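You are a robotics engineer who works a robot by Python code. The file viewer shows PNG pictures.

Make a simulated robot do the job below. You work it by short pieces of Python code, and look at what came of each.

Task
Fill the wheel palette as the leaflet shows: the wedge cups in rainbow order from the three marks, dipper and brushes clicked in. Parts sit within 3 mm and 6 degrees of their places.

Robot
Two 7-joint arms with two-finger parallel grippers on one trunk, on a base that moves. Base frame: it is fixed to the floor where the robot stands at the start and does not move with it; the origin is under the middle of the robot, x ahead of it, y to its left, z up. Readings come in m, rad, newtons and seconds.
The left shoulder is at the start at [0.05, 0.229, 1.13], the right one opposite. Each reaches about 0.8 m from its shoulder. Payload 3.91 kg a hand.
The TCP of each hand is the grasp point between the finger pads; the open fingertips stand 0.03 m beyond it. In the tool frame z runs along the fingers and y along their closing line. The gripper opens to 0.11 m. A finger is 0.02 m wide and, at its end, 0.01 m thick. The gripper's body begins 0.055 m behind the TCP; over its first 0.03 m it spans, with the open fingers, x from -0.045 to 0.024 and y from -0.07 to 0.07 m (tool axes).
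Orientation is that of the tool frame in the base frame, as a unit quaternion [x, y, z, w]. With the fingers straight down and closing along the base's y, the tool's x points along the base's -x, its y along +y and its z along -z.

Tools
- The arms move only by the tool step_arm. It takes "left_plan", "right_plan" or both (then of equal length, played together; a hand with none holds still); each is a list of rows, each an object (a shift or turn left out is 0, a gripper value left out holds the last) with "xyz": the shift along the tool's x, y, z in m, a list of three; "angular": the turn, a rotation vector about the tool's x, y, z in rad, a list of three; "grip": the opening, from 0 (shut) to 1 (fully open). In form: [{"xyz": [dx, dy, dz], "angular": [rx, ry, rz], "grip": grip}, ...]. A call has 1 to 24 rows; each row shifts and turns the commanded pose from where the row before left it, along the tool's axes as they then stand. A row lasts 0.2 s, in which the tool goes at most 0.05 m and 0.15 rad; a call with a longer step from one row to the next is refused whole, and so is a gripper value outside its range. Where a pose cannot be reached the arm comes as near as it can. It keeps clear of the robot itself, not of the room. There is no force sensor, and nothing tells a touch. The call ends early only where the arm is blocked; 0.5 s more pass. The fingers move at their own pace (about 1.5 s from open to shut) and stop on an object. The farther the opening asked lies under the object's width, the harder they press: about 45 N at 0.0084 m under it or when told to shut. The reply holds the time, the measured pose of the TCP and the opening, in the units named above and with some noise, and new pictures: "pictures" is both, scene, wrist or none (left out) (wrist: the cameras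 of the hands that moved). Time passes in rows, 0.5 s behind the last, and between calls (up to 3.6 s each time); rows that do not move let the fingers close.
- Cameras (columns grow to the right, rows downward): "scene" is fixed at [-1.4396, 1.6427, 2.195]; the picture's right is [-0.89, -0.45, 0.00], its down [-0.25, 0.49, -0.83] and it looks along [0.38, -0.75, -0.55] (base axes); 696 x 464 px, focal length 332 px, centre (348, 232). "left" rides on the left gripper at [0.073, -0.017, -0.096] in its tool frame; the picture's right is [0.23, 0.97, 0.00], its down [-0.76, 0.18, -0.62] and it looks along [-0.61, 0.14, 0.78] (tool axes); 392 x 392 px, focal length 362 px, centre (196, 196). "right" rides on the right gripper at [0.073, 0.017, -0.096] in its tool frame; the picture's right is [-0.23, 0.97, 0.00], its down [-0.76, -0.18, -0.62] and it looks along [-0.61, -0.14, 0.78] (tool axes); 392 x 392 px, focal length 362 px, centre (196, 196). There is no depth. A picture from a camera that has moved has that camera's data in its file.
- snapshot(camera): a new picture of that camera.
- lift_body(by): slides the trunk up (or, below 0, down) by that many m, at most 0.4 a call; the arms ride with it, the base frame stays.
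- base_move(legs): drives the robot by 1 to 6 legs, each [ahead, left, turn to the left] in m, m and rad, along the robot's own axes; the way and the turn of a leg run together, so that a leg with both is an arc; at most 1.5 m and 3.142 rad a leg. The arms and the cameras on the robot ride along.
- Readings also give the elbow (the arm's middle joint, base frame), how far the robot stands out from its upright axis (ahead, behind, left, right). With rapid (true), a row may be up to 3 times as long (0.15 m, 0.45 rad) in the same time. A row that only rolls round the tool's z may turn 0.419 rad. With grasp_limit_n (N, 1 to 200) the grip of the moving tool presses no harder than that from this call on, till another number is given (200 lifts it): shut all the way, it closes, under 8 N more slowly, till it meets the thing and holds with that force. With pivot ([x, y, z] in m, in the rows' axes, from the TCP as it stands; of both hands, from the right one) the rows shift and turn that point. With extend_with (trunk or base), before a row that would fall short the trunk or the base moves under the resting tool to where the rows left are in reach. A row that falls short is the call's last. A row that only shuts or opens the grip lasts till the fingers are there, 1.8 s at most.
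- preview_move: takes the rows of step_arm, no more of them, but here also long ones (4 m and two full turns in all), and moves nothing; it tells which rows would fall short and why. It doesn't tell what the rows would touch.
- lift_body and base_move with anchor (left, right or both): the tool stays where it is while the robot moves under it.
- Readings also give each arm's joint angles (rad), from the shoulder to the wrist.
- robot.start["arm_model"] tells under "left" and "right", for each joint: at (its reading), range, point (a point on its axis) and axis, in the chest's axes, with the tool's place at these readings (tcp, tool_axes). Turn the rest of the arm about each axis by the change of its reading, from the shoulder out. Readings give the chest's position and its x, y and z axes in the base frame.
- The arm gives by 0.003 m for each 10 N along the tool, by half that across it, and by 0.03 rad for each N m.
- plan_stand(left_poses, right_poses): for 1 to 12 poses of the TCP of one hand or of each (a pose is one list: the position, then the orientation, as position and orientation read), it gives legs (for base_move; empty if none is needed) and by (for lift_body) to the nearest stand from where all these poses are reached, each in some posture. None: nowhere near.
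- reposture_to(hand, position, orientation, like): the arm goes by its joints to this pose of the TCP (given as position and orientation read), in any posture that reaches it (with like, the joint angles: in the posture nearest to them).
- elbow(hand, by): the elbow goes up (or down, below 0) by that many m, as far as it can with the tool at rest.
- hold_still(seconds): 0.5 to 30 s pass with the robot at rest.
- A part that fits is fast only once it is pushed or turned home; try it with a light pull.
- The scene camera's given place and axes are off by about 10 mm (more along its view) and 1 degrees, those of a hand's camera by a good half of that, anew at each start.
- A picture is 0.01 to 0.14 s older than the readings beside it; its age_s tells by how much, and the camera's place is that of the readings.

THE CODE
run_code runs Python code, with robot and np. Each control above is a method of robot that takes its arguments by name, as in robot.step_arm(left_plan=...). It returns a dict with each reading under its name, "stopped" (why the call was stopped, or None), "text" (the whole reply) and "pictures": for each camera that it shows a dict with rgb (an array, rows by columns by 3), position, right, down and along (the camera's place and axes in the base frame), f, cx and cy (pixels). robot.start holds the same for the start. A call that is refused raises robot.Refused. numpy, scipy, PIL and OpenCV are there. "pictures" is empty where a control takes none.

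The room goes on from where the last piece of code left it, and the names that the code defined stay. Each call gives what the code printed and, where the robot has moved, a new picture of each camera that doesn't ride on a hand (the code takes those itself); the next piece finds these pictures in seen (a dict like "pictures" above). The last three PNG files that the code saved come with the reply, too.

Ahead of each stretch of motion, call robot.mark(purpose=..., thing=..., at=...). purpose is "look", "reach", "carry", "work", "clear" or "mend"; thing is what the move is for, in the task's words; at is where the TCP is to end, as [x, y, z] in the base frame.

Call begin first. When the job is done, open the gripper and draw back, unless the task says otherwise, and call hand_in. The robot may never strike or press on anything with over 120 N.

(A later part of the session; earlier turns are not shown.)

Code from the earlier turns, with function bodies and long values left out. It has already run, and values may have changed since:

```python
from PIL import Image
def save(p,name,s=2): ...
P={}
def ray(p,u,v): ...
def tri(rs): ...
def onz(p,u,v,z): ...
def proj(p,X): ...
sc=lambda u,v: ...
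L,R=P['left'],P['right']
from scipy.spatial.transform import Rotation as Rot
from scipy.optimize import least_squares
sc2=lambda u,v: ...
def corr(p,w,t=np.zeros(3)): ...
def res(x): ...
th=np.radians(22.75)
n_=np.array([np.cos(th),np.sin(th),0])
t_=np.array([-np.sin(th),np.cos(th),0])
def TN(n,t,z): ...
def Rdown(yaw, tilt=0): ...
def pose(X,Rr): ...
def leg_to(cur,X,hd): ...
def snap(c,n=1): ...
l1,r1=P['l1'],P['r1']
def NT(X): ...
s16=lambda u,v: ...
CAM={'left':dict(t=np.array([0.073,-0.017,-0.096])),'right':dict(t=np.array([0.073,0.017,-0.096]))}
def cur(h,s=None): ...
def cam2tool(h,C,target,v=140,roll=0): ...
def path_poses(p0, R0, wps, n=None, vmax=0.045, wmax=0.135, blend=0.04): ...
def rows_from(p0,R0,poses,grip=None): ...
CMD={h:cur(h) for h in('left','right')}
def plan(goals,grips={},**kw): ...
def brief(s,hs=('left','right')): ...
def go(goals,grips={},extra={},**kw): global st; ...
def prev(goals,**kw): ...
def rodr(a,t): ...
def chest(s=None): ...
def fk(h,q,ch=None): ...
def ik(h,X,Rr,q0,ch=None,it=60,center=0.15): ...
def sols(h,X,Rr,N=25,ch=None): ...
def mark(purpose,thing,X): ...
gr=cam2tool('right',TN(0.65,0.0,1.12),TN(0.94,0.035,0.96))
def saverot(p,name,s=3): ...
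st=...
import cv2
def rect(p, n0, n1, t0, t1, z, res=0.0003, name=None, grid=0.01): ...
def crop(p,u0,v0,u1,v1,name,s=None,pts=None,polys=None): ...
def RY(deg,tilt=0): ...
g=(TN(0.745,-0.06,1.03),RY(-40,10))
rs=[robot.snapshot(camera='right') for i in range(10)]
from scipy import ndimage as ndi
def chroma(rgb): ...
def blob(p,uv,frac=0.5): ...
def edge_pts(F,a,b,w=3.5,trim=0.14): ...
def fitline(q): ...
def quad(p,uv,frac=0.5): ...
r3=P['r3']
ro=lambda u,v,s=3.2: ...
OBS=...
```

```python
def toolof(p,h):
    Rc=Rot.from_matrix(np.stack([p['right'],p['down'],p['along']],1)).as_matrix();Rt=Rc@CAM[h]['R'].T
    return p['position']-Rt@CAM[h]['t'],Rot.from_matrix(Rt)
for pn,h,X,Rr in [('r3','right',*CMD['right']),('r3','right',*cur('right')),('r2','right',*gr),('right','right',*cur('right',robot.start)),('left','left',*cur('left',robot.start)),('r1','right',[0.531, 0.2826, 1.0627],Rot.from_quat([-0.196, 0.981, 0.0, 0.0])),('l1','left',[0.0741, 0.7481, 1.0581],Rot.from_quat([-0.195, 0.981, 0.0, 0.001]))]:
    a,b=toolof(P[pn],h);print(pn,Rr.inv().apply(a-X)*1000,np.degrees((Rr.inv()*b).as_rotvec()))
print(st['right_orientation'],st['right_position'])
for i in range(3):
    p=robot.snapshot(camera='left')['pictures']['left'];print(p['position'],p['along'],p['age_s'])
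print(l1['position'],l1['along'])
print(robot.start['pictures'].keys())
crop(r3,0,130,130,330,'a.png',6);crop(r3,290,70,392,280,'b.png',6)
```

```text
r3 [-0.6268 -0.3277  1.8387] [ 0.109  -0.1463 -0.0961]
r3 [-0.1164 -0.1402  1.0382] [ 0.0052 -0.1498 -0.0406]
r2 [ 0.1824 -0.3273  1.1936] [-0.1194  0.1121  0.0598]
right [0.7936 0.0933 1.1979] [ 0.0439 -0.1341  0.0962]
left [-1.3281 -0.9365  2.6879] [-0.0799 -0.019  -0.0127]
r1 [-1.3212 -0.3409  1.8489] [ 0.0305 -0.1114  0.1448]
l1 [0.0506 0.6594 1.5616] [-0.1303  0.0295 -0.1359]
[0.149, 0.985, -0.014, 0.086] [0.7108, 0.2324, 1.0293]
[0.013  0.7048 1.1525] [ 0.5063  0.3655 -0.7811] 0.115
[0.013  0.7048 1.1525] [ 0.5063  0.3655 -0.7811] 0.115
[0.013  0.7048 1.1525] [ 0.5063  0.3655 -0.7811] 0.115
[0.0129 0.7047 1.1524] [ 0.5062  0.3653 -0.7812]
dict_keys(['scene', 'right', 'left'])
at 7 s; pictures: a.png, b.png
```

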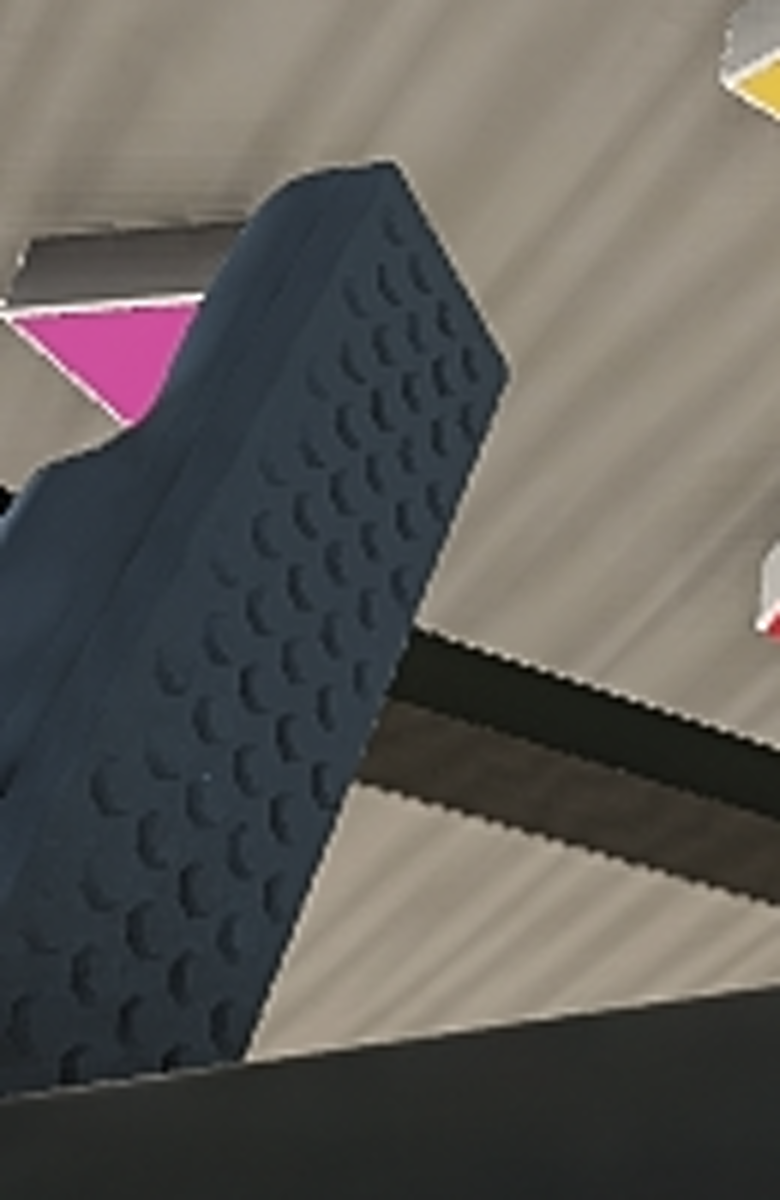

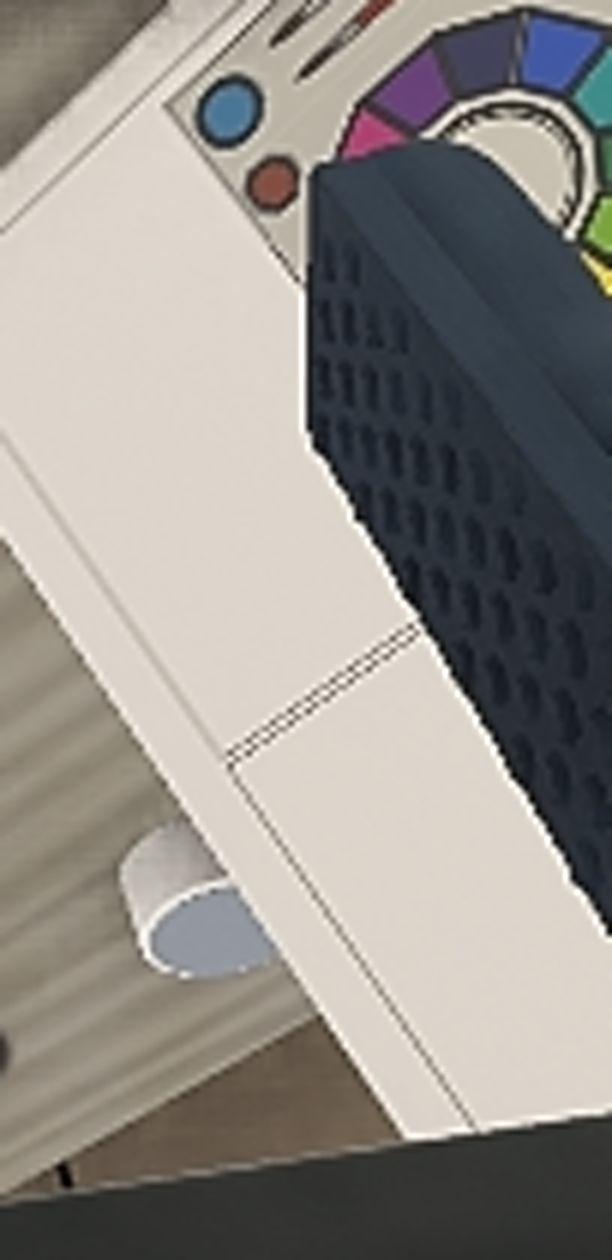

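```python
for h in CAM: CAM[h]['t']=np.array([0.0728,0.017*(1 if h=='right' else -1),-0.0945]);CAM[h]['c']=np.zeros(6)
def hand(pn): return 'right' if pn[0]=='r' else 'left'
TOOL={}
def cal(pn,c=None):
    p=P[pn];h=hand(pn);c=CAM[h]['c'] if c is None else c
    if pn not in TOOL or TOOL[pn][2] is not p: a,b=toolof(p,h);TOOL[pn]=(a,b.as_matrix(),p)
    X,Rt,_=TOOL[pn]
    Rc=Rt@Rot.from_rotvec(c[3:]).as_matrix()@CAM[h]['R']
    q=dict(p);q['position']=X+Rt@(CAM[h]['t']+c[:3]);q['right'],q['down'],q['along']=Rc.T;return q
def toolcam(h,c=None):
    c=CAM[h]['c'] if c is None else c;Rc=Rot.from_rotvec(c[3:]).as_matrix()@CAM[h]['R']
    return dict(position=CAM[h]['t']+c[:3],right=Rc[:,0],down=Rc[:,1],along=Rc[:,2],f=362.,cx=196.,cy=196.)
def W3(a): a=np.asarray(a,float);return a[...,0:1]*n_+a[...,1:2]*t_+a[...,2:3]*np.array([0,0,1.])
def cuploc(sh):
    b,a,d=sh;return np.array([[d/2,-b/2,0],[d/2,b/2,0],[-d/2,b/2*0+a/2,0],[-d/2,-a/2,0]])
def cuppts(ps,z,sh):
    c,s=np.cos(ps[2]),np.sin(ps[2]);l=cuploc(sh)
    return W3(np.stack([ps[0]+c*l[:,0]-s*l[:,1],ps[1]+s*l[:,0]+c*l[:,1],np.full(4,z)],1))
def cup0(p,Q,z):
    W=NT(np.array([onz(p,*q,z) for q in Q]));d=W[0]+W[1]-W[2]-W[3];return np.array([*W.mean(0)[:2],np.arctan2(d[1],d[0])])
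FING={'right':np.array([(65.5,157.0),(85.0,192.2),(342.0,98.0),(341.2,142.0)])}
def fingpts(w,zt,half=0.05505): return np.array([[w,-half,zt],[-w,-half,zt],[w,half,zt],[-w,half,zt]])
print(proj(toolcam('right'),fingpts(0.01,0.03)))
PTS={'leafBR':[('r1',(315/2.5,657/2.5)),('r3',ro(402,860))],
 'ferr':[('right',(890/2.5,627/2.5)),('r1',(48/2.5,347/2.5)),('r3',ro(1165,1185))],
 'dipdot':[('r1',(150+125/6,230+229/6)),('r3',(290+230/6,70+112/6))],
 'siedot':[('r1',(150+125/6,230+287/6)),('r3',(290+272/6,70+184/6))],
 'greydot':[('r2',ro(1168,1700,3.5))][:0],
}
PTS.pop('greydot')
G=dict(sh=np.array([0.0535,0.0303,0.0435]),zc=0.832,fw=0.01,fz=0.03);CUP={}
EXTRA=[]
def BA(verbose=True):
    V={'right':CAM['right']['c'],'left':CAM['left']['c']}
    for k,v in G.items():V[k]=np.atleast_1d(v)
    for pn,k,Q in OBS:
        if 'c_'+k not in V:V['c_'+k]=cup0(cal(pn),Q,G['zc'])
    for k,ob in PTS.items():V['p_'+k]=tri([ray(cal(pn),*uv) for pn,uv in ob])[0]
    ks=list(V);ix=np.cumsum([0]+[len(V[k]) for k in ks])
    un=lambda x:{k:x[ix[i]:ix[i+1]] for i,k in enumerate(ks)}
    def rs(x,lab=False):
        v=un(x);r=[];cs={}
        def C(pn):
            if pn not in cs:cs[pn]=cal(pn,v[hand(pn)])
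            return cs[pn]
        for h in CAM:r.append((h,np.r_[v[h][:3]/0.005,v[h][3:]/0.01]))
        r.append(('fing',np.r_[(v['fw']-0.01)/0.0007,(v['fz']-0.03)/0.001]))
        for h,F in FING.items():r.append(('f'+h,(proj(toolcam(h,v[h]),fingpts(v['fw'][0],v['fz'][0]))-F).ravel()/0.6))
        for pn,k,Q in OBS:r.append((pn+k,(proj(C(pn),cuppts(v['c_'+k],v['zc'][0],v['sh']))-Q).ravel()/0.3))
        for k,ob in PTS.items():
            for pn,uv in ob:r.append((pn+k,(proj(C(pn),v['p_'+k])-uv)/0.6))
        for f in EXTRA:r+=f(v,C)
        return r if lab else np.concatenate([a[1] for a in r])
    o=least_squares(rs,np.concatenate([V[k] for k in ks]),x_scale=0.001,loss='soft_l1',f_scale=2)
    v=un(o.x);sd=un(np.sqrt(np.diag(np.linalg.pinv(o.jac.T@o.jac))))
    for h in CAM:CAM[h]['c']=v[h].copy();print(h,v[h]*1000,'+-',(sd[h]*1000).round(1))
    for k in G:G[k]=v[k].copy() if len(v[k])>1 else float(v[k][0]);print(k,v[k],(sd[k]*1000).round(2))
    for k in ks:
        if k[:2]=='c_':CUP[k[2:]]=v[k].copy()
        if verbose and k[:2]=='c_':print(k,v[k][:2],np.degrees(v[k][2]).round(1),(sd[k][:2]*1000).round(1))
        if verbose and k[:2]=='p_':print(k,NT(v[k]))
    print(' '.join('%s:%.1f'%(a,np.sqrt(np.mean(b**2))) for a,b in rs(o.x,True) if verbose or np.sqrt(np.mean(b**2))>1.5))
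    return v
v=BA()
```

```text
[[ 56.9269 153.9673]
 [ 78.0076 192.1652]
 [338.6439  94.7018]
 [338.0016 142.1217]]
left [-0.  0. -0.  0. -0. -0.] +- [ 5.  5.  5. 10. 10. 10.]
right [ 2.2837 -0.1651 -1.4906  6.9713 -0.8919  7.9297] +- [0.4 0.4 1.1 2.4 2.8 1.3]
sh [0.0536 0.0303 0.0434] [0.33 0.25 0.27]
zc [0.837] [2.32]
fw [0.0095] [0.14]
fz [0.0302] [0.98]
c_blue [ 0.7894 -0.0916] -139.6 [0.8 0.5]
c_cyan [ 0.5197 -0.2539] -109.4 [1.2 0.6]
c_green [ 0.5285 -0.3374] 83.0 [1.1 0.8]
c_amber [ 0.8045 -0.1956] 158.1 [0.8 0.9]
c_verm [ 0.9351 -0.206 ] 30.4 [1.5 1. ]
c_red [ 0.8718 -0.3271] 5.2 [1.1 1.4]
c_yellow [ 0.9801 -0.3483] 0.4 [1.6 1.5]
p_leafBR [ 0.8852 -0.1214  0.8173]
p_ferr [ 0.6629 -0.1531  0.8297]
p_dipdot [ 0.8909 -0.0552  0.8353]
p_siedot [ 0.8971 -0.0564  0.8467]
left:0.0 right:0.5 fing:0.5 fright:0.3 r1blue:0.5 rightcyan:0.7 rightgreen:1.1 r3blue:1.0 r3amber:0.3 r3verm:0.4 r3red:0.4 r3yellow:0.4 r1leafBR:0.0 r3leafBR:0.0 rightferr:1.8 r1ferr:1.1 r3ferr:0.9 r1dipdot:0.3 r3dipdot:0.1 r1siedot:0.2 r3siedot:0.1
at 7 s; pictures: none, as the robot has not moved
```

```python
def grasp_yaw(name,near):
    a=np.degrees(CUP[name][2])+90
    return a+180*np.round((near-a)/180)
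yb=grasp_yaw('blue',-50)
go({'right':[(TN(*CUP['blue'][:2],0.897),RY(yb))]},{'right':0.68})
P['r4']=snap('right',4)
def add_cup(pn,k,frac=0.5):
    c=cal(pn);uv=proj(c,TN(*CUP[k][:2],G['zc']));Q=quad(c,uv,frac);OBS.append((pn,k,Q));return Q
qs=[add_cup('r4','blue')]
crop(P['r4'],0,0,392,392,'a.png',3,polys=qs)
v=BA()
```

```text
right NT [ 0.7895 -0.0906  0.8963] err [-0.3121  0.9428 -0.7   ] rot err [-0.05 -0.22 -0.07] w 0.075 j [1.447, 0.552, -1.518, 1.375, -1.676, 1.538, -1.452] elb [ 0.5672 -0.296   1.0981]
t 8.1 stopped None chest z 1.1314
left [ 0.  0. -0. -0. -0.  0.] +- [ 5.  5.  5. 10. 10. 10.]
right [ 1.1429  3.6952 75.9777 21.7472  3.1595 29.0001] +- [0.4 0.4 3.4 2.6 2.5 1.4]
sh [0.0582 0.0328 0.0468] [0.56 0.39 0.43]
zc [0.7319] [6.5]
fw [0.0094] [0.19]
fz [0.1069] [3.57]
c_blue [ 0.8088 -0.1137] -140.2 [1.7 1.1]
c_cyan [ 0.5379 -0.2727] -110.3 [2.2 1. ]
c_green [ 0.5465 -0.3642] 81.9 [2.  1.6]
c_amber [ 0.8224 -0.2288] 156.9 [1.6 2.1]
c_verm [ 0.9652 -0.2426] 29.3 [3.  2.3]
c_red [ 0.8933 -0.3761] 4.2 [2.1 3.1]
c_yellow [ 1.0116 -0.401 ] -0.6 [3.1 3.4]
p_leafBR [ 0.9104 -0.147   0.7131]
p_ferr [ 0.6679 -0.167   0.743 ]
p_dipdot [ 0.92   -0.0755  0.7301]
p_siedot [ 0.9273 -0.077   0.7419]
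left:0.0 right:6.4 fing:54.4 fright:1.8 r1blue:1.2 rightcyan:0.8 rightgreen:1.0 r3blue:3.6 r3amber:1.6 r3verm:0.7 r3red:1.1 r3yellow:0.9 r4blue:95.8 r1leafBR:0.1 r3leafBR:0.1 rightferr:1.7 r1ferr:4.2 r3ferr:0.9 r1dipdot:0.7 r3dipdot:0.4 r1siedot:0.6 r3siedot:0.3
at 8 s; pictures: scene, a.png
```

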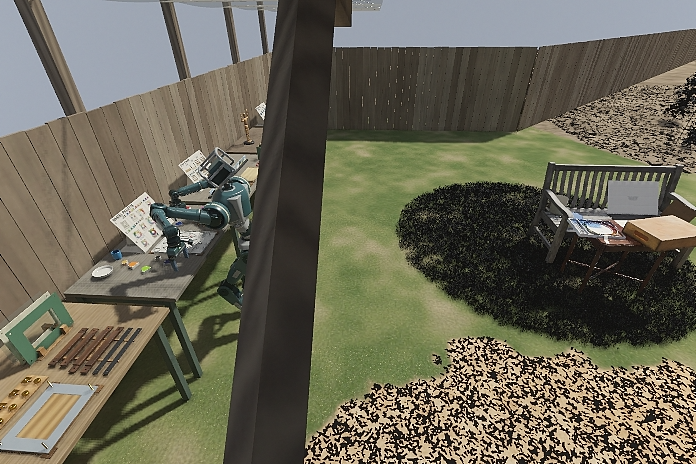

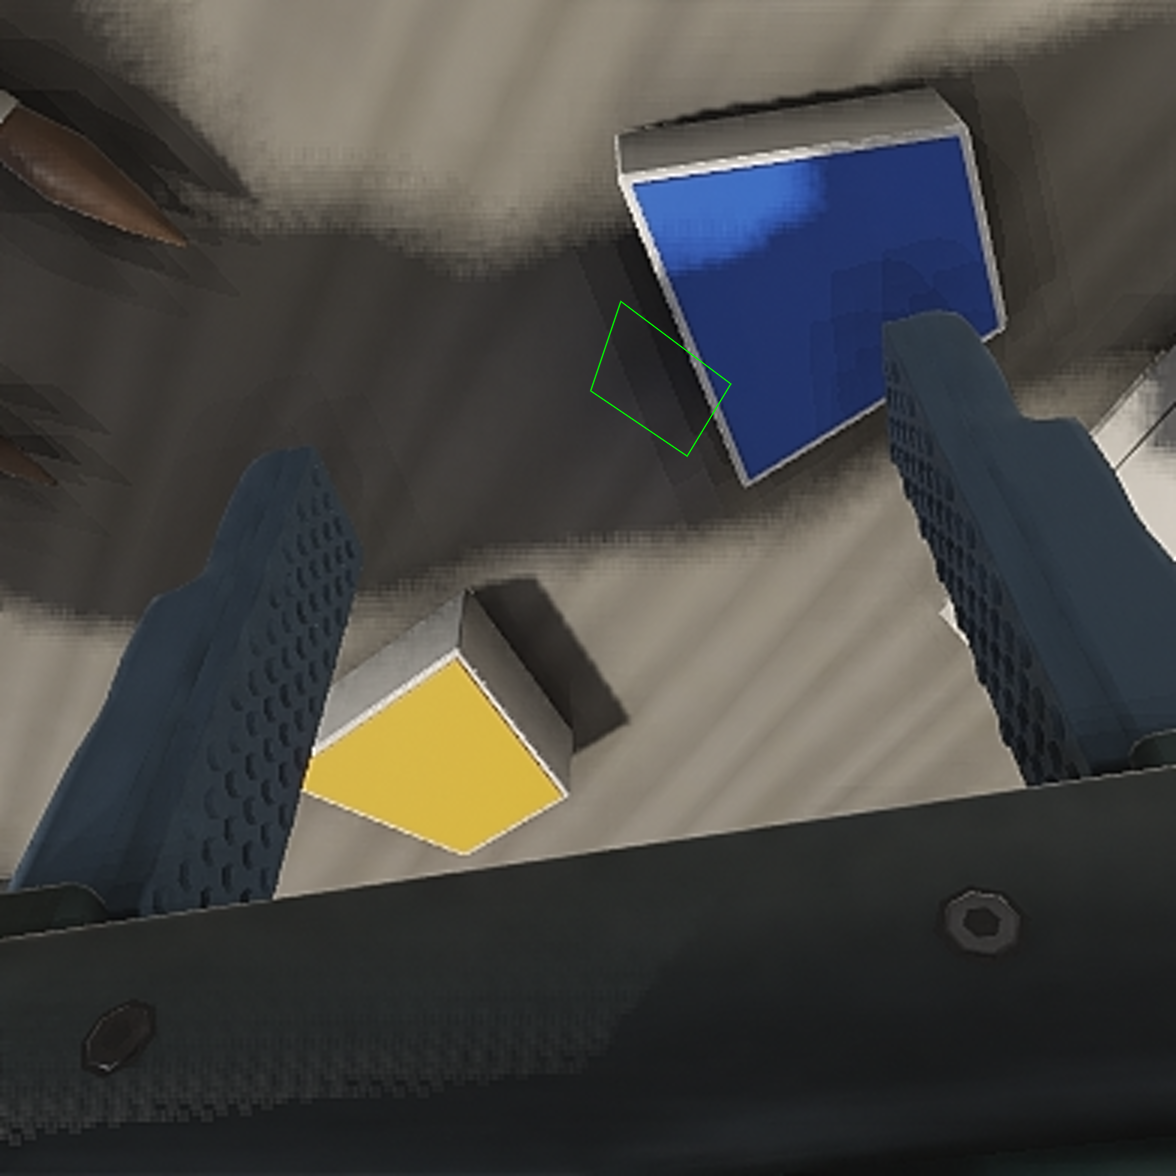

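```python
OBS.pop()
G.update(sh=np.array([0.0535,0.0303,0.0435]),zc=0.835,fw=0.01,fz=0.03)
for h in CAM:CAM[h]['c']=np.zeros(6)
v=BA(False)
c=cal('r4');print(NT(c['position']),toolof(P['r4'],'right')[0],CMD['right'][0])
P['r4b']=snap('right',4);print(P['r4b']['position'],P['r4']['position'])
crop(P['r4b'],0,0,392,392,'a.png',3,polys=[proj(c,cuppts(CUP[k],G['zc'],G['sh'])) for k in('blue','amber')],pts=[proj(c,v['p_leafBR'])])
rect(cal('r4b'),0.68,0.9,-0.25,0.0,0.837,name='b.png');
Image.fromarray(seen['scene']['rgb']).crop((140,170,250,270)).resize((1100,1000),Image.BICUBIC).save('s2.png')
```

```text
left [ 0.  0.  0. -0.  0.  0.] +- [ 5.  5.  5. 10. 10. 10.]
right [ 2.2837 -0.1651 -1.4906  6.9713 -0.8919  7.9297] +- [0.4 0.4 1.1 2.4 2.8 1.3]
sh [0.0536 0.0303 0.0434] [0.33 0.25 0.27]
zc [0.837] [2.32]
fw [0.0095] [0.14]
fz [0.0302] [0.98]
rightferr:1.8
[ 0.7532 -0.0238  0.9943] [0.7633 0.22   0.8986] [0.7634 0.2208 0.897 ]
[0.7059 0.2684 0.9928] [0.7059 0.2684 0.9928]
at 8 s; pictures: a.png, b.png, s2.png
```

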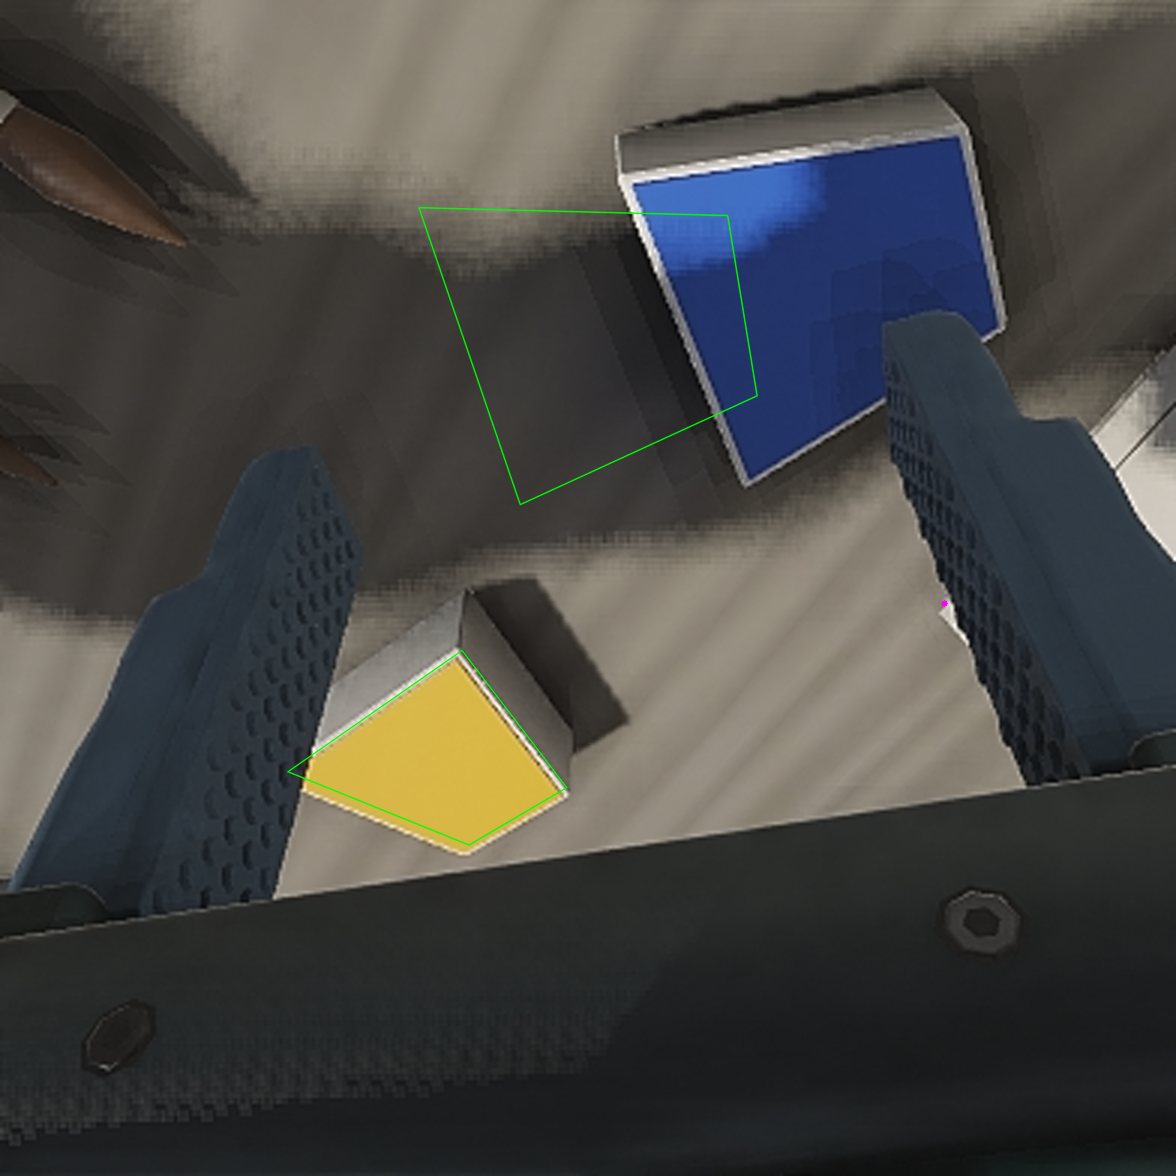

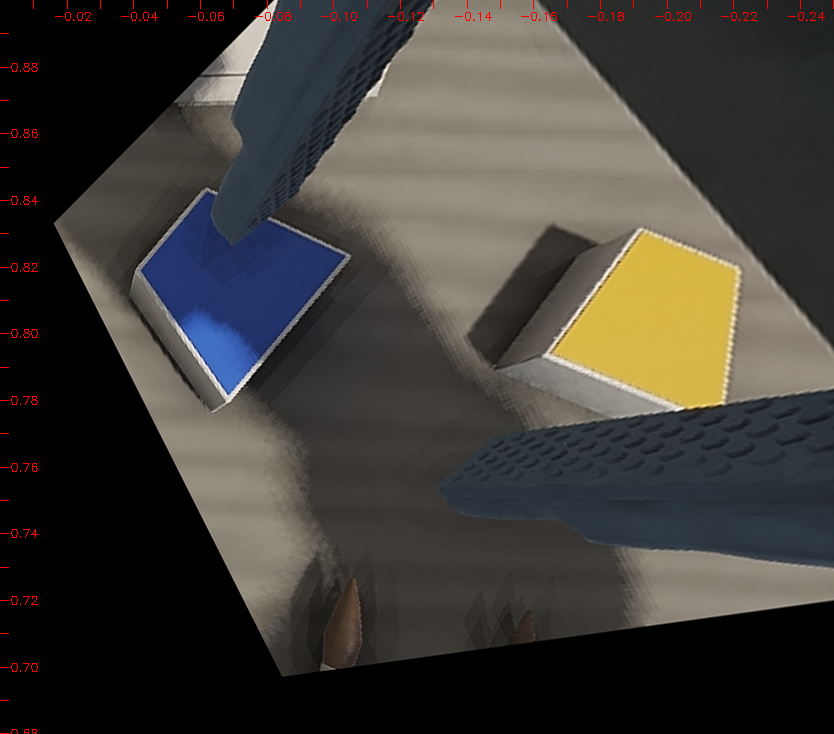

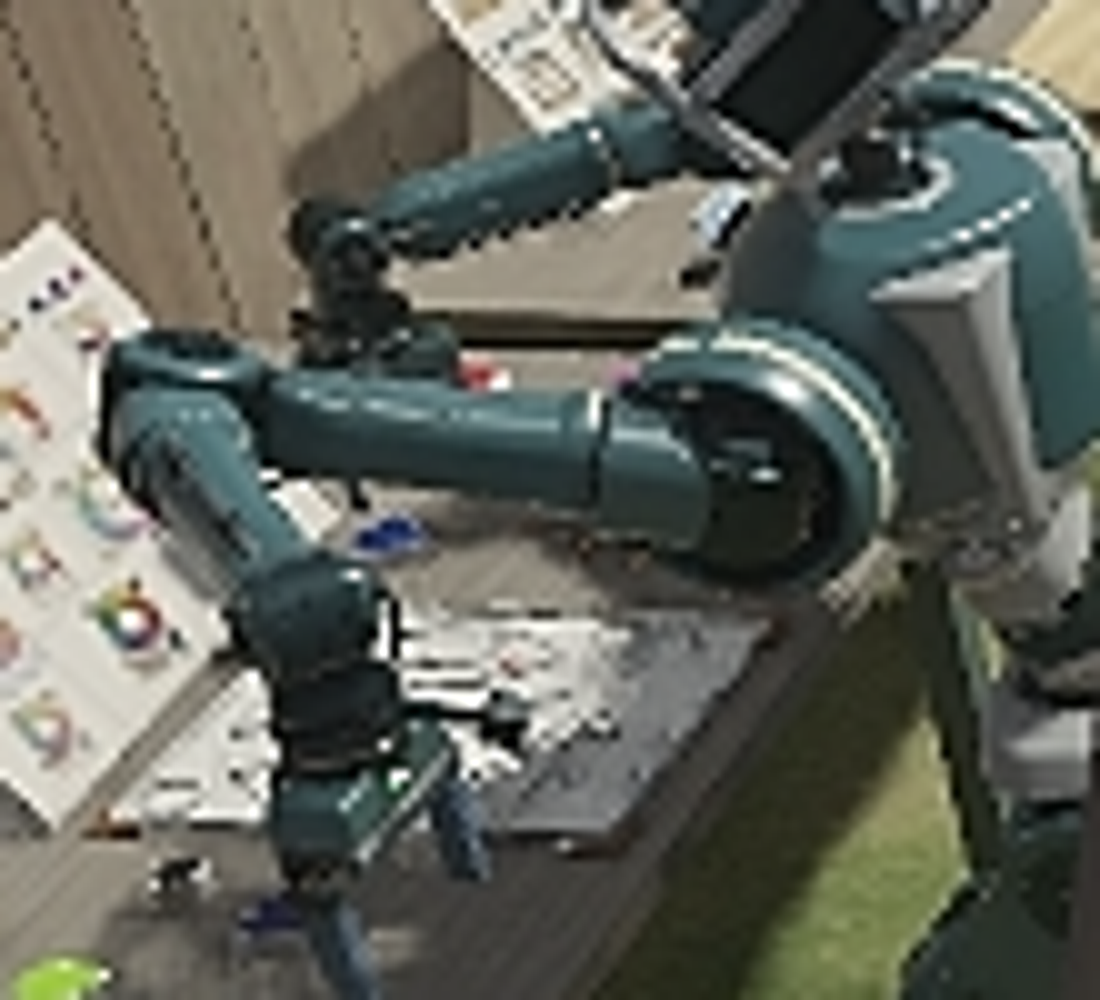

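```python
def Fmap(p,uv):
    C=chroma(p['rgb']);u,v=int(np.clip(uv[0],3,388)),int(np.clip(uv[1],3,388));c0=np.median(C[v-3:v+4,u-3:u+4],(0,1))
    return C@c0/(c0@c0)
def edge_obs(F,Q,w):
    out=[]
    for i in range(4):
        a,b=Q[i],Q[(i+1)%4]
        d=b-a;Ln=np.linalg.norm(d);d=d/Ln;nn=np.array([d[1],-d[0]])
        if nn@(Q.mean(0)-a)>0:nn=-nn
        ss=np.arange(-w,w+.01,0.25)
        for s in np.arange(max(2.5,.08*Ln),Ln-max(2.5,.08*Ln),1.5):
            q=a+s*d+ss[:,None]*nn
            if q.min()<1 or q.max()>391:continue
            f=ndi.map_coordinates(F,[q[:,1]-.5,q[:,0]-.5],order=1)
            f0,f1=f[:5].mean(),f[-5:].mean()
            if f0<0.45 or f0-f1<0.3:continue
            g=(f-f1)/(f0-f1);k=np.where((g[:-1]>=.5)&(g[1:]<.5))[0]
            if len(k)!=1:continue
            k=k[0];out.append([i,*(a+s*d+(ss[k]+0.25*(g[k]-.5)/(g[k]-g[k+1]))*nn)])
    return np.array(out)
def edge_res(Q,E):
    i=E[:,0].astype(int);a=Q[i];d=Q[(i+1)%4]-a;d/=np.linalg.norm(d,axis=1)[:,None]
    return (E[:,1]-a[:,0])*d[:,1]-(E[:,2]-a[:,1])*d[:,0]
def fit_edges(c,model,x0,ws=(12,7,4,3.5),prior=None,seed=None):
    x=np.array(x0,float);F=Fmap(c,seed if seed is not None else proj(c,model(x)).mean(0))
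    for w in ws:
        E=edge_obs(F,proj(c,model(x)),w)
        f=lambda y:np.r_[edge_res(proj(c,model(y)),E)/0.3,prior(y) if prior else []]
        x=least_squares(f,x,x_scale=0.001,loss='cauchy',f_scale=w/2).x
    r=edge_res(proj(c,model(x)),E);k=np.abs(r)<1.2
    print('  edges',np.bincount(E[k,0].astype(int),minlength=4),'rms %.2f'%r[k].std(),'out',(~k).sum())
    return x,E[k]
EOBS=[]
def see_cup(pn,k,x0=None,keep=True,**kw):
    c=cal(pn);x0=CUP[k] if x0 is None else x0
    x,E=fit_edges(c,lambda y:cuppts(y,G['zc'],G['sh']),x0,**kw)
    print(pn,k,x[:2],np.degrees(x[2]).round(1),'moved',(x[:2]-x0[:2])*1000,np.degrees(x[2]-x0[2]).round(1))
    Q=proj(c,cuppts(x,G['zc'],G['sh']))
    if keep:
        ls=[]
        for i in range(4):
            e=E[E[:,0]==i,1:]
            if len(e)>=6:ls.append(fitline(e))
        if len(ls)==4:
            Q=np.array([(lambda x:x[:2]/x[2])(np.cross(ls[i-1],ls[i])) for i in range(4)]);OBS.append((pn,k,Q))
    CUP[k]=x;return Q
q1=see_cup('r4b','blue2',np.array([0.8135,-0.0675,np.radians(-130)]))
q2=see_cup('r4b','amber')
PTS['leafBR'].append(('r4b',(938/3,613/3)))
PTS['bkTip']=[('r1',(214/2.5,446/2.5)),('r4b',(189/3,246/3))]
PTS['rdTip']=[('r3',ro(966,1030)),('r4b',(57/3,485/3))]
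v=BA()
c=cal('r4b')
crop(c,80,20,350,290,'a.png',4,polys=[proj(c,cuppts(CUP[k],z,G['sh']+np.array([0.003,0.002,0.0024])*(z<G['zc']))) for k in('blue2','amber') for z in (G['zc'],G['zc']-0.02)])
```

```text
edges [59  2  0 61] rms 0.15 out 66
r4b blue2 [ 0.8159 -0.069 ] -129.8 moved [ 2.4152 -1.4765] 0.2
  edges [38 36 21 33] rms 0.23 out 1
r4b amber [ 0.8045 -0.1984] 158.4 moved [ 0.0262 -2.7803] 0.3
left [ 0.  0.  0. -0.  0. -0.] +- [ 5.  5.  5. 10. 10. 10.]
right [ 3.0599  0.7133 -0.4869 12.2038 -7.7399  9.7737] +- [0.3 0.2 0.9 1.  1.3 1.1]
sh [0.0532 0.0301 0.0428] [0.22 0.19 0.14]
zc [0.8419] [1.31]
fw [0.0095] [0.14]
fz [0.0305] [0.92]
c_blue [ 0.788  -0.0913] -139.7 [0.3 0.4]
c_cyan [ 0.5174 -0.2541] -109.4 [0.5 0.5]
c_green [ 0.5265 -0.3371] 82.9 [0.5 0.6]
c_amber [ 0.8029 -0.194 ] 158.0 [0.2 0.6]
c_verm [ 0.9318 -0.2049] 30.4 [0.5 0.6]
c_red [ 0.8696 -0.3252] 5.2 [0.4 0.8]
c_yellow [ 0.9772 -0.347 ] 0.4 [0.6 1. ]
p_leafBR [ 0.8787 -0.119   0.8269]
p_ferr [ 0.6634 -0.1536  0.8314]
p_dipdot [ 0.8858 -0.0549  0.8428]
p_siedot [ 0.8913 -0.0558  0.8544]
p_bkTip [ 0.7266 -0.1078  0.8336]
p_rdTip [ 0.7164 -0.1606  0.8351]
left:0.0 right:0.8 fing:0.6 fright:0.4 r1blue:0.7 rightcyan:0.6 rightgreen:0.9 r3blue:0.4 r3amber:0.4 r3verm:0.4 r3red:0.4 r3yellow:0.5 r4bamber:0.4 r1leafBR:0.2 r3leafBR:0.6 r4bleafBR:0.4 rightferr:3.3 r1ferr:1.5 r3ferr:1.3 r1dipdot:0.1 r3dipdot:0.1 r1siedot:0.2 r3siedot:0.1 r1bkTip:0.4 r4bbkTip:0.2 r3rdTip:0.2 r4brdTip:0.1
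at 8 s; pictures: a.png
```

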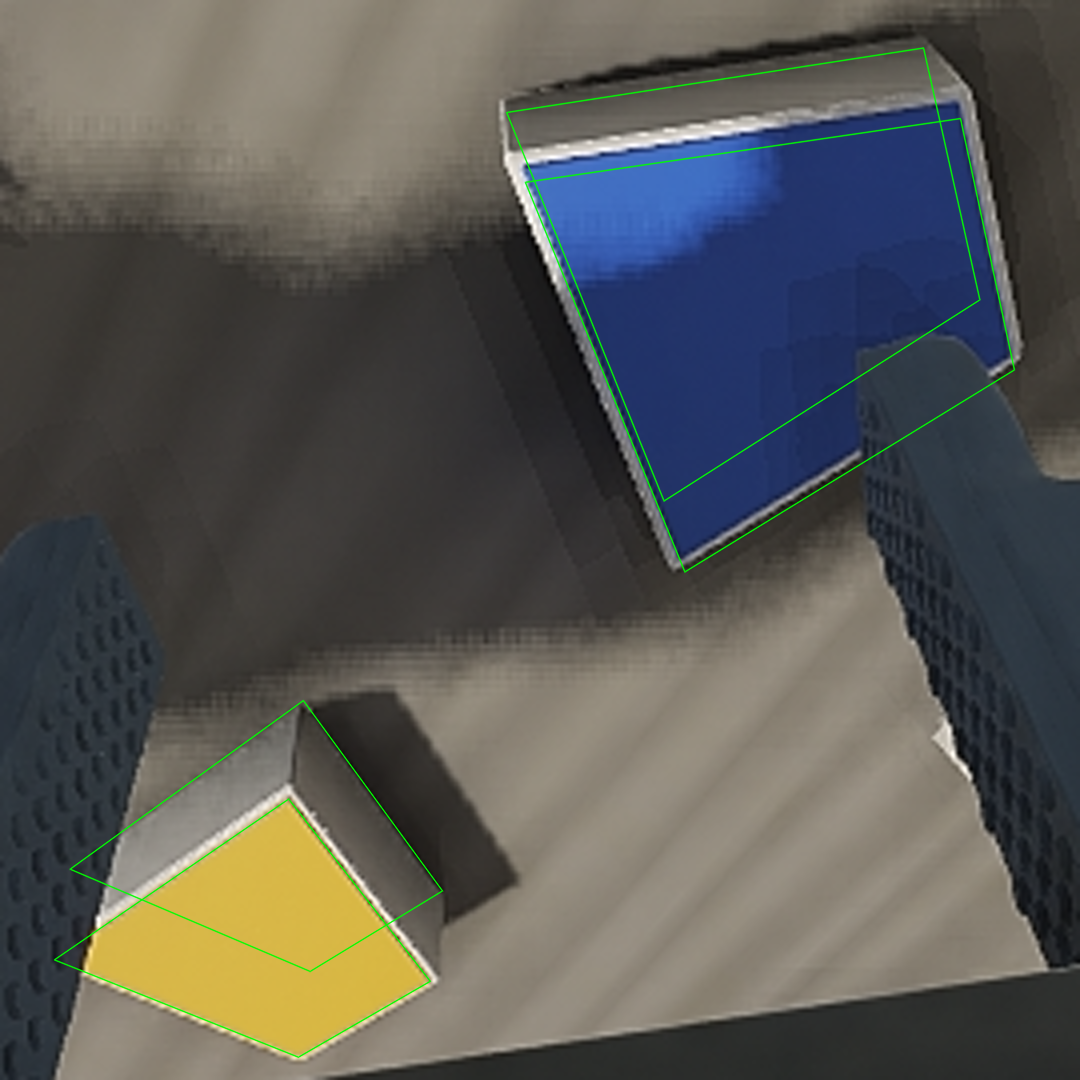

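```python
PTS.pop('ferr')
q1=see_cup('r4b','blue2');v=BA(False);c=cal('r4b')
def height(c,top,bot,zt):
    X=onz(c,*top,zt);return least_squares(lambda h:proj(c,X-[0,0,h[0]])-bot,[0.02]).x[0]
f4=lambda u,v:np.array([u/4+80,v/4+20])
print(height(c,f4(289,787),f4(302,703),G['zc']),height(c,f4(505,158),f4(500,101),G['zc']),height(c,f4(972,88),f4(926,40),G['zc']),height(c,f4(438,982),f4(444,900),G['zc']))
print(NT(np.array([onz(c,*f4(*q),G['zc']) for q in [(505,158),(972,88),(1022,360),(674,573)]])))
print(NT(cuppts(CUP['blue2'],G['zc'],G['sh'])))
def centroid(p,uv):
    m,F=blob(p,uv);m=ndi.binary_dilation(m,iterations=2);w=np.clip((F-0.25)/0.5,0,1)*m
    vv,uu=np.mgrid[:392,:392];return np.array([(w*uu).sum(),(w*vv).sum()])/w.sum()+0.5
c1=cal('r1')
for z in (0.825,0.827,0.829):
    a=NT(onz(c1,*centroid(c1,(587/2.5,157/2.5)),z));b=NT(onz(c1,*centroid(c1,(813/2.5,414/2.5)),z));print(a,b,np.linalg.norm(a-b)/3**.5,np.degrees(np.arctan2(*(b-a)[1::-1])))
crop(c,80,20,350,290,'a.png',4,polys=[proj(c,cuppts(CUP[k],z,G['sh']+np.array([0.003,0.002,0.0024])*(z<G['zc']))) for k in('blue2','amber') for z in (G['zc'],G['zc']-0.018)])
```

```text
edges [60 31 37 62] rms 0.15 out 1
r4b blue2 [ 0.8146 -0.0677] -130.0 moved [-1.2981  1.228 ] -0.2
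left [-0.  0. -0. -0. -0. -0.] +- [ 5.  5.  5. 10. 10. 10.]
right [ 3.0959  0.7512 -0.9704 11.8588 -8.698  10.9885] +- [0.3 0.2 0.9 1.  1.2 1.1]
sh [0.0531 0.0301 0.0429] [0.19 0.15 0.13]
zc [0.8425] [1.22]
fw [0.0095] [0.14]
fz [0.0299] [0.88]

0.01883618887759306 0.01887045406738465 0.01806015707455418 0.01783003424269643
[[ 0.7788 -0.0672  0.8425]
 [ 0.8173 -0.0401  0.8425]
 [ 0.8412 -0.061   0.8425]
 [ 0.8215 -0.1033  0.8425]]
[[ 0.7806 -0.0671  0.8425]
 [ 0.8212 -0.1013  0.8425]
 [ 0.84   -0.0611  0.8425]
 [ 0.8169 -0.0417  0.8425]]
[0.6435 0.0763 0.825 ] [0.7792 0.1535 0.825 ] 0.09014052734195435 29.648032751032265
[0.6428 0.0763 0.827 ] [0.7776 0.153  0.827 ] 0.08959859587655167 29.64803275103229
[0.642  0.0762 0.829 ] [0.7761 0.1525 0.829 ] 0.08905666441114911 29.648032751032265
at 8 s; pictures: a.png
```

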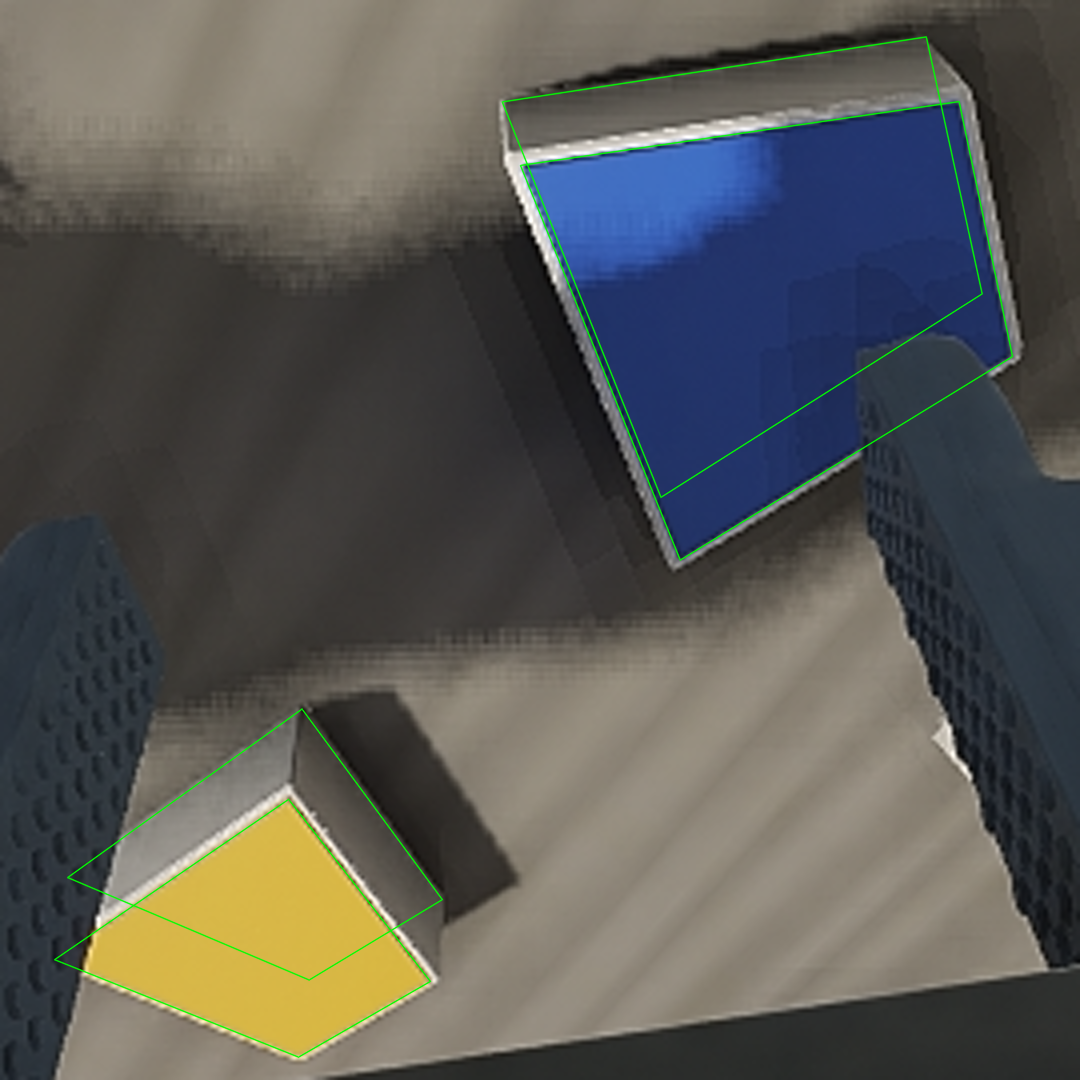

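```python
cnt={'right':10,'left':10}
def look(h,n=4,sync=True):
    cnt[h]+=1;pn=h[0]+str(cnt[h]);P[pn]=snap(h,n);a,b=toolof(P[pn],h)
    print(pn,'tool',NT(a),'-cmd',NT(a-CMD[h][0])*1000,np.degrees((b*CMD[h][1].inv()).as_rotvec()).round(2))
    if sync:CMD[h]=(a,b)
    return pn
ZG=0.862
pn=look('right')
CUP['blue']=CUP['blue2'].copy();OBS[:]=[(a,'blue0' if k=='blue' else k,Q) for a,k,Q in OBS]
yb=grasp_yaw('blue',-50);X=CUP['blue'][:2]
mark('reach','blue wedge cup',TN(*X,ZG))
go({'right':[(TN(*X,0.89),RY(yb)),(TN(*X,ZG),RY(yb))]},vmax=0.02,blend=0.008)
pn=look('right');q=see_cup(pn,'blue',keep=False)
crop(P[pn],0,0,392,392,'a.png',3,polys=[q])
```

```text
r11 tool [ 0.789  -0.0923  0.8986] -cmd [-0.3821 -0.6658  1.5697] [-0.11 -0.18 -0.14]
right NT [ 0.816  -0.0658  0.8695] err [0.4813 2.3845 7.5   ] rot err [ 0.98 -0.38 -0.05] w 0.0746 j [1.408, 0.419, -1.534, 1.182, -1.696, 1.473, -1.681] elb [ 0.5857 -0.2623  1.0833]
t 9.4 stopped None chest z 1.1313
r12 tool [ 0.8157 -0.0655  0.87  ] -cmd [1.0465 2.3188 8.0391] [ 0.86 -0.44  0.03]
Traceback (most recent call last):
  File "code20", line 37, in see_cup
    x,E=fit_edges(c,lambda y:cuppts(y,G['zc'],G['sh']),x0,**kw)
        ~~~~~~~~~^^^^^^^^^^^^^^^^^^^^^^^^^^^^^^^^^^^^^^^^^^^^^^
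  File "code20", line 30, in fit_edges
    x=least_squares(f,x,x_scale=0.001,loss='cauchy',f_scale=w/2).x
      ~~~~~~~~~~~~~^^^^^^^^^^^^^^^^^^^^^^^^^^^^^^^^^^^^^^^^^^^^^
  File "code20", line 29, in <lambda>
    f=lambda y:np.r_[edge_res(proj(c,model(y)),E)/0.3,prior(y) if prior else []]
                     ~~~~~~~~^^^^^^^^^^^^^^^^^^^^
  File "code20", line 23, in edge_res
    i=E[:,0].astype(int);a=Q[i];d=Q[(i+1)%4]-a;d/=np.linalg.norm(d,axis=1)[:,None]
      ~^^^^^
IndexError: too many indices for array: array is 1-dimensional, but 2 were indexed
at 9 s; pictures: scene
```

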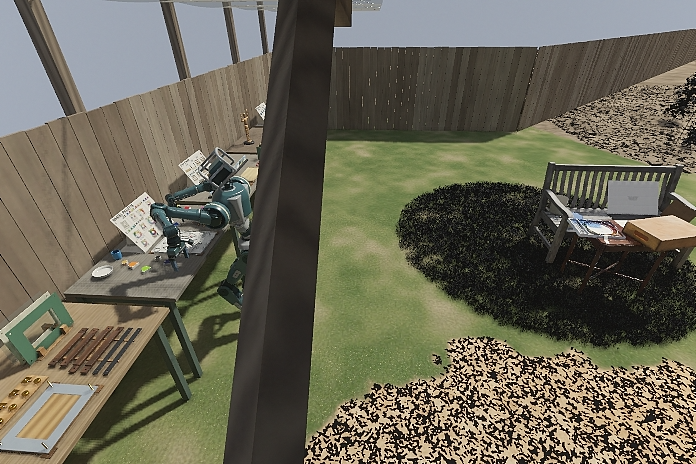

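```python
c=cal(pn)
crop(P[pn],0,0,392,392,'a.png',3,polys=[proj(c,cuppts(CUP[k],G['zc'],G['sh'])) for k in('blue','amber')])
rect(c,0.72,0.9,-0.22,0.02,G['zc'],name='b.png');
print(st['text'])
```

```text
time_s: 9.4
left_position: [0.0731, 0.7489, 1.0585]
left_orientation: [-0.195, 0.981, 0.001, 0.002]
left_grip_width: 0.1102
left_joint angles: [1.955, 0.374, 1.285, 1.936, -1.951, -1.569, -2.36]
left_elbow: [0.3468, 0.6179, 1.241]
right_position: [0.778, 0.2549, 0.8695]
right_orientation: [0.151, 0.989, 0.009, 0.002]
right_grip_width: 0.0746
right_joint angles: [1.408, 0.419, -1.534, 1.182, -1.696, 1.473, -1.681]
right_elbow: [0.6416, -0.0154, 1.0833]
right joints allow a turn about the tool's z of: [4.712, -1.222]
trunk travel left (down, up): [-0.35, 0.153]
robot x, y, heading: [0.201, 0.1642, 0.392]
stands out: [0.622, 0.295, 0.655, 0.401]
chest position: [0.1978, 0.1666, 1.1313]
chest axes: [[0.923, 0.3849, 0.0017], [-0.3849, 0.923, -0.0002], [-0.0016, -0.0005, 1.0]]
at 9 s; pictures: a.png, b.png
```

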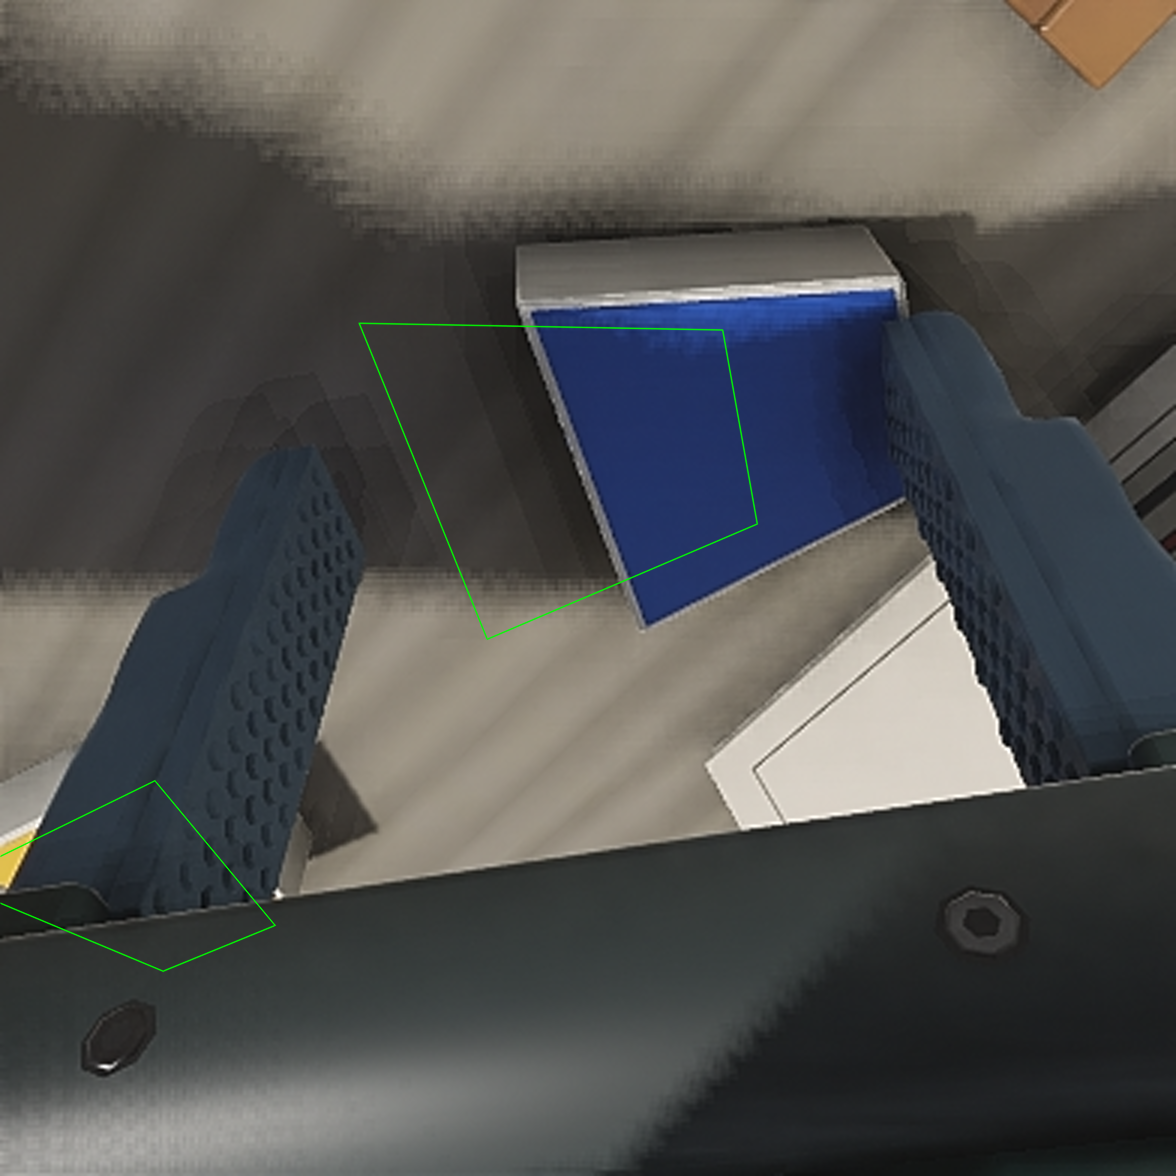

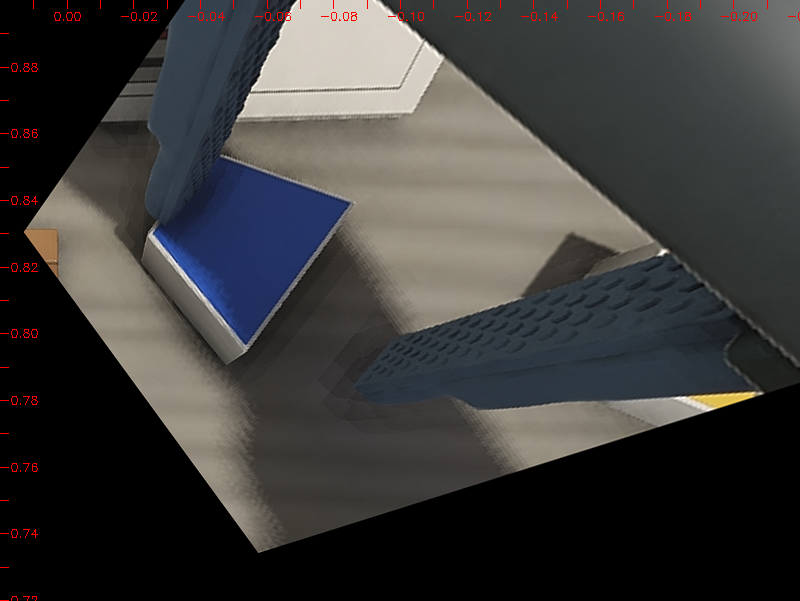

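```python
q=see_cup(pn,'blue',np.array([0.830,-0.050,np.radians(-126)]),keep=False)
CMD['right']=(TN(*X,ZG),RY(yb));X0=X.copy()
X=CUP['blue'][:2];yb2=grasp_yaw('blue',-50)
mark('mend','blue wedge cup',TN(*X,0.888))
go({'right':[(TN(*X0,0.885),RY(yb)),(TN(*X,0.888),RY(yb2))]},vmax=0.02,blend=0.006)
pn=look('right')
c=cal(pn)
crop(P[pn],0,0,392,392,'a.png',3,polys=[proj(c,cuppts(CUP[k],G['zc'],G['sh'])) for k in('blue','amber')])
q=see_cup(pn,'blue',keep=False)
```

```text
edges [63 58  2 70] rms 0.39 out 0
r12 blue [ 0.8301 -0.0518] -125.6 moved [ 0.1186 -1.7779] 0.4
right NT [ 0.8303 -0.0522  0.8864] err [ 0.3408 -0.3663 -1.6   ] rot err [0.48 0.18 0.15] w 0.0749 j [1.443, 0.346, -1.525, 1.079, -1.672, 1.513, -1.792] elb [ 0.5909 -0.2386  1.0913]
t 10.7 stopped None chest z 1.1305
r13 tool [ 0.8279 -0.0511  0.8857] -cmd [-2.2169  0.7128 -2.2983] [0.28 0.2  0.19]
  edges [62 35  9 63] rms 0.37 out 44
r13 blue [ 0.8276 -0.0511] -126.5 moved [-2.5277  0.6428] -0.8
at 11 s; pictures: scene, a.png
```

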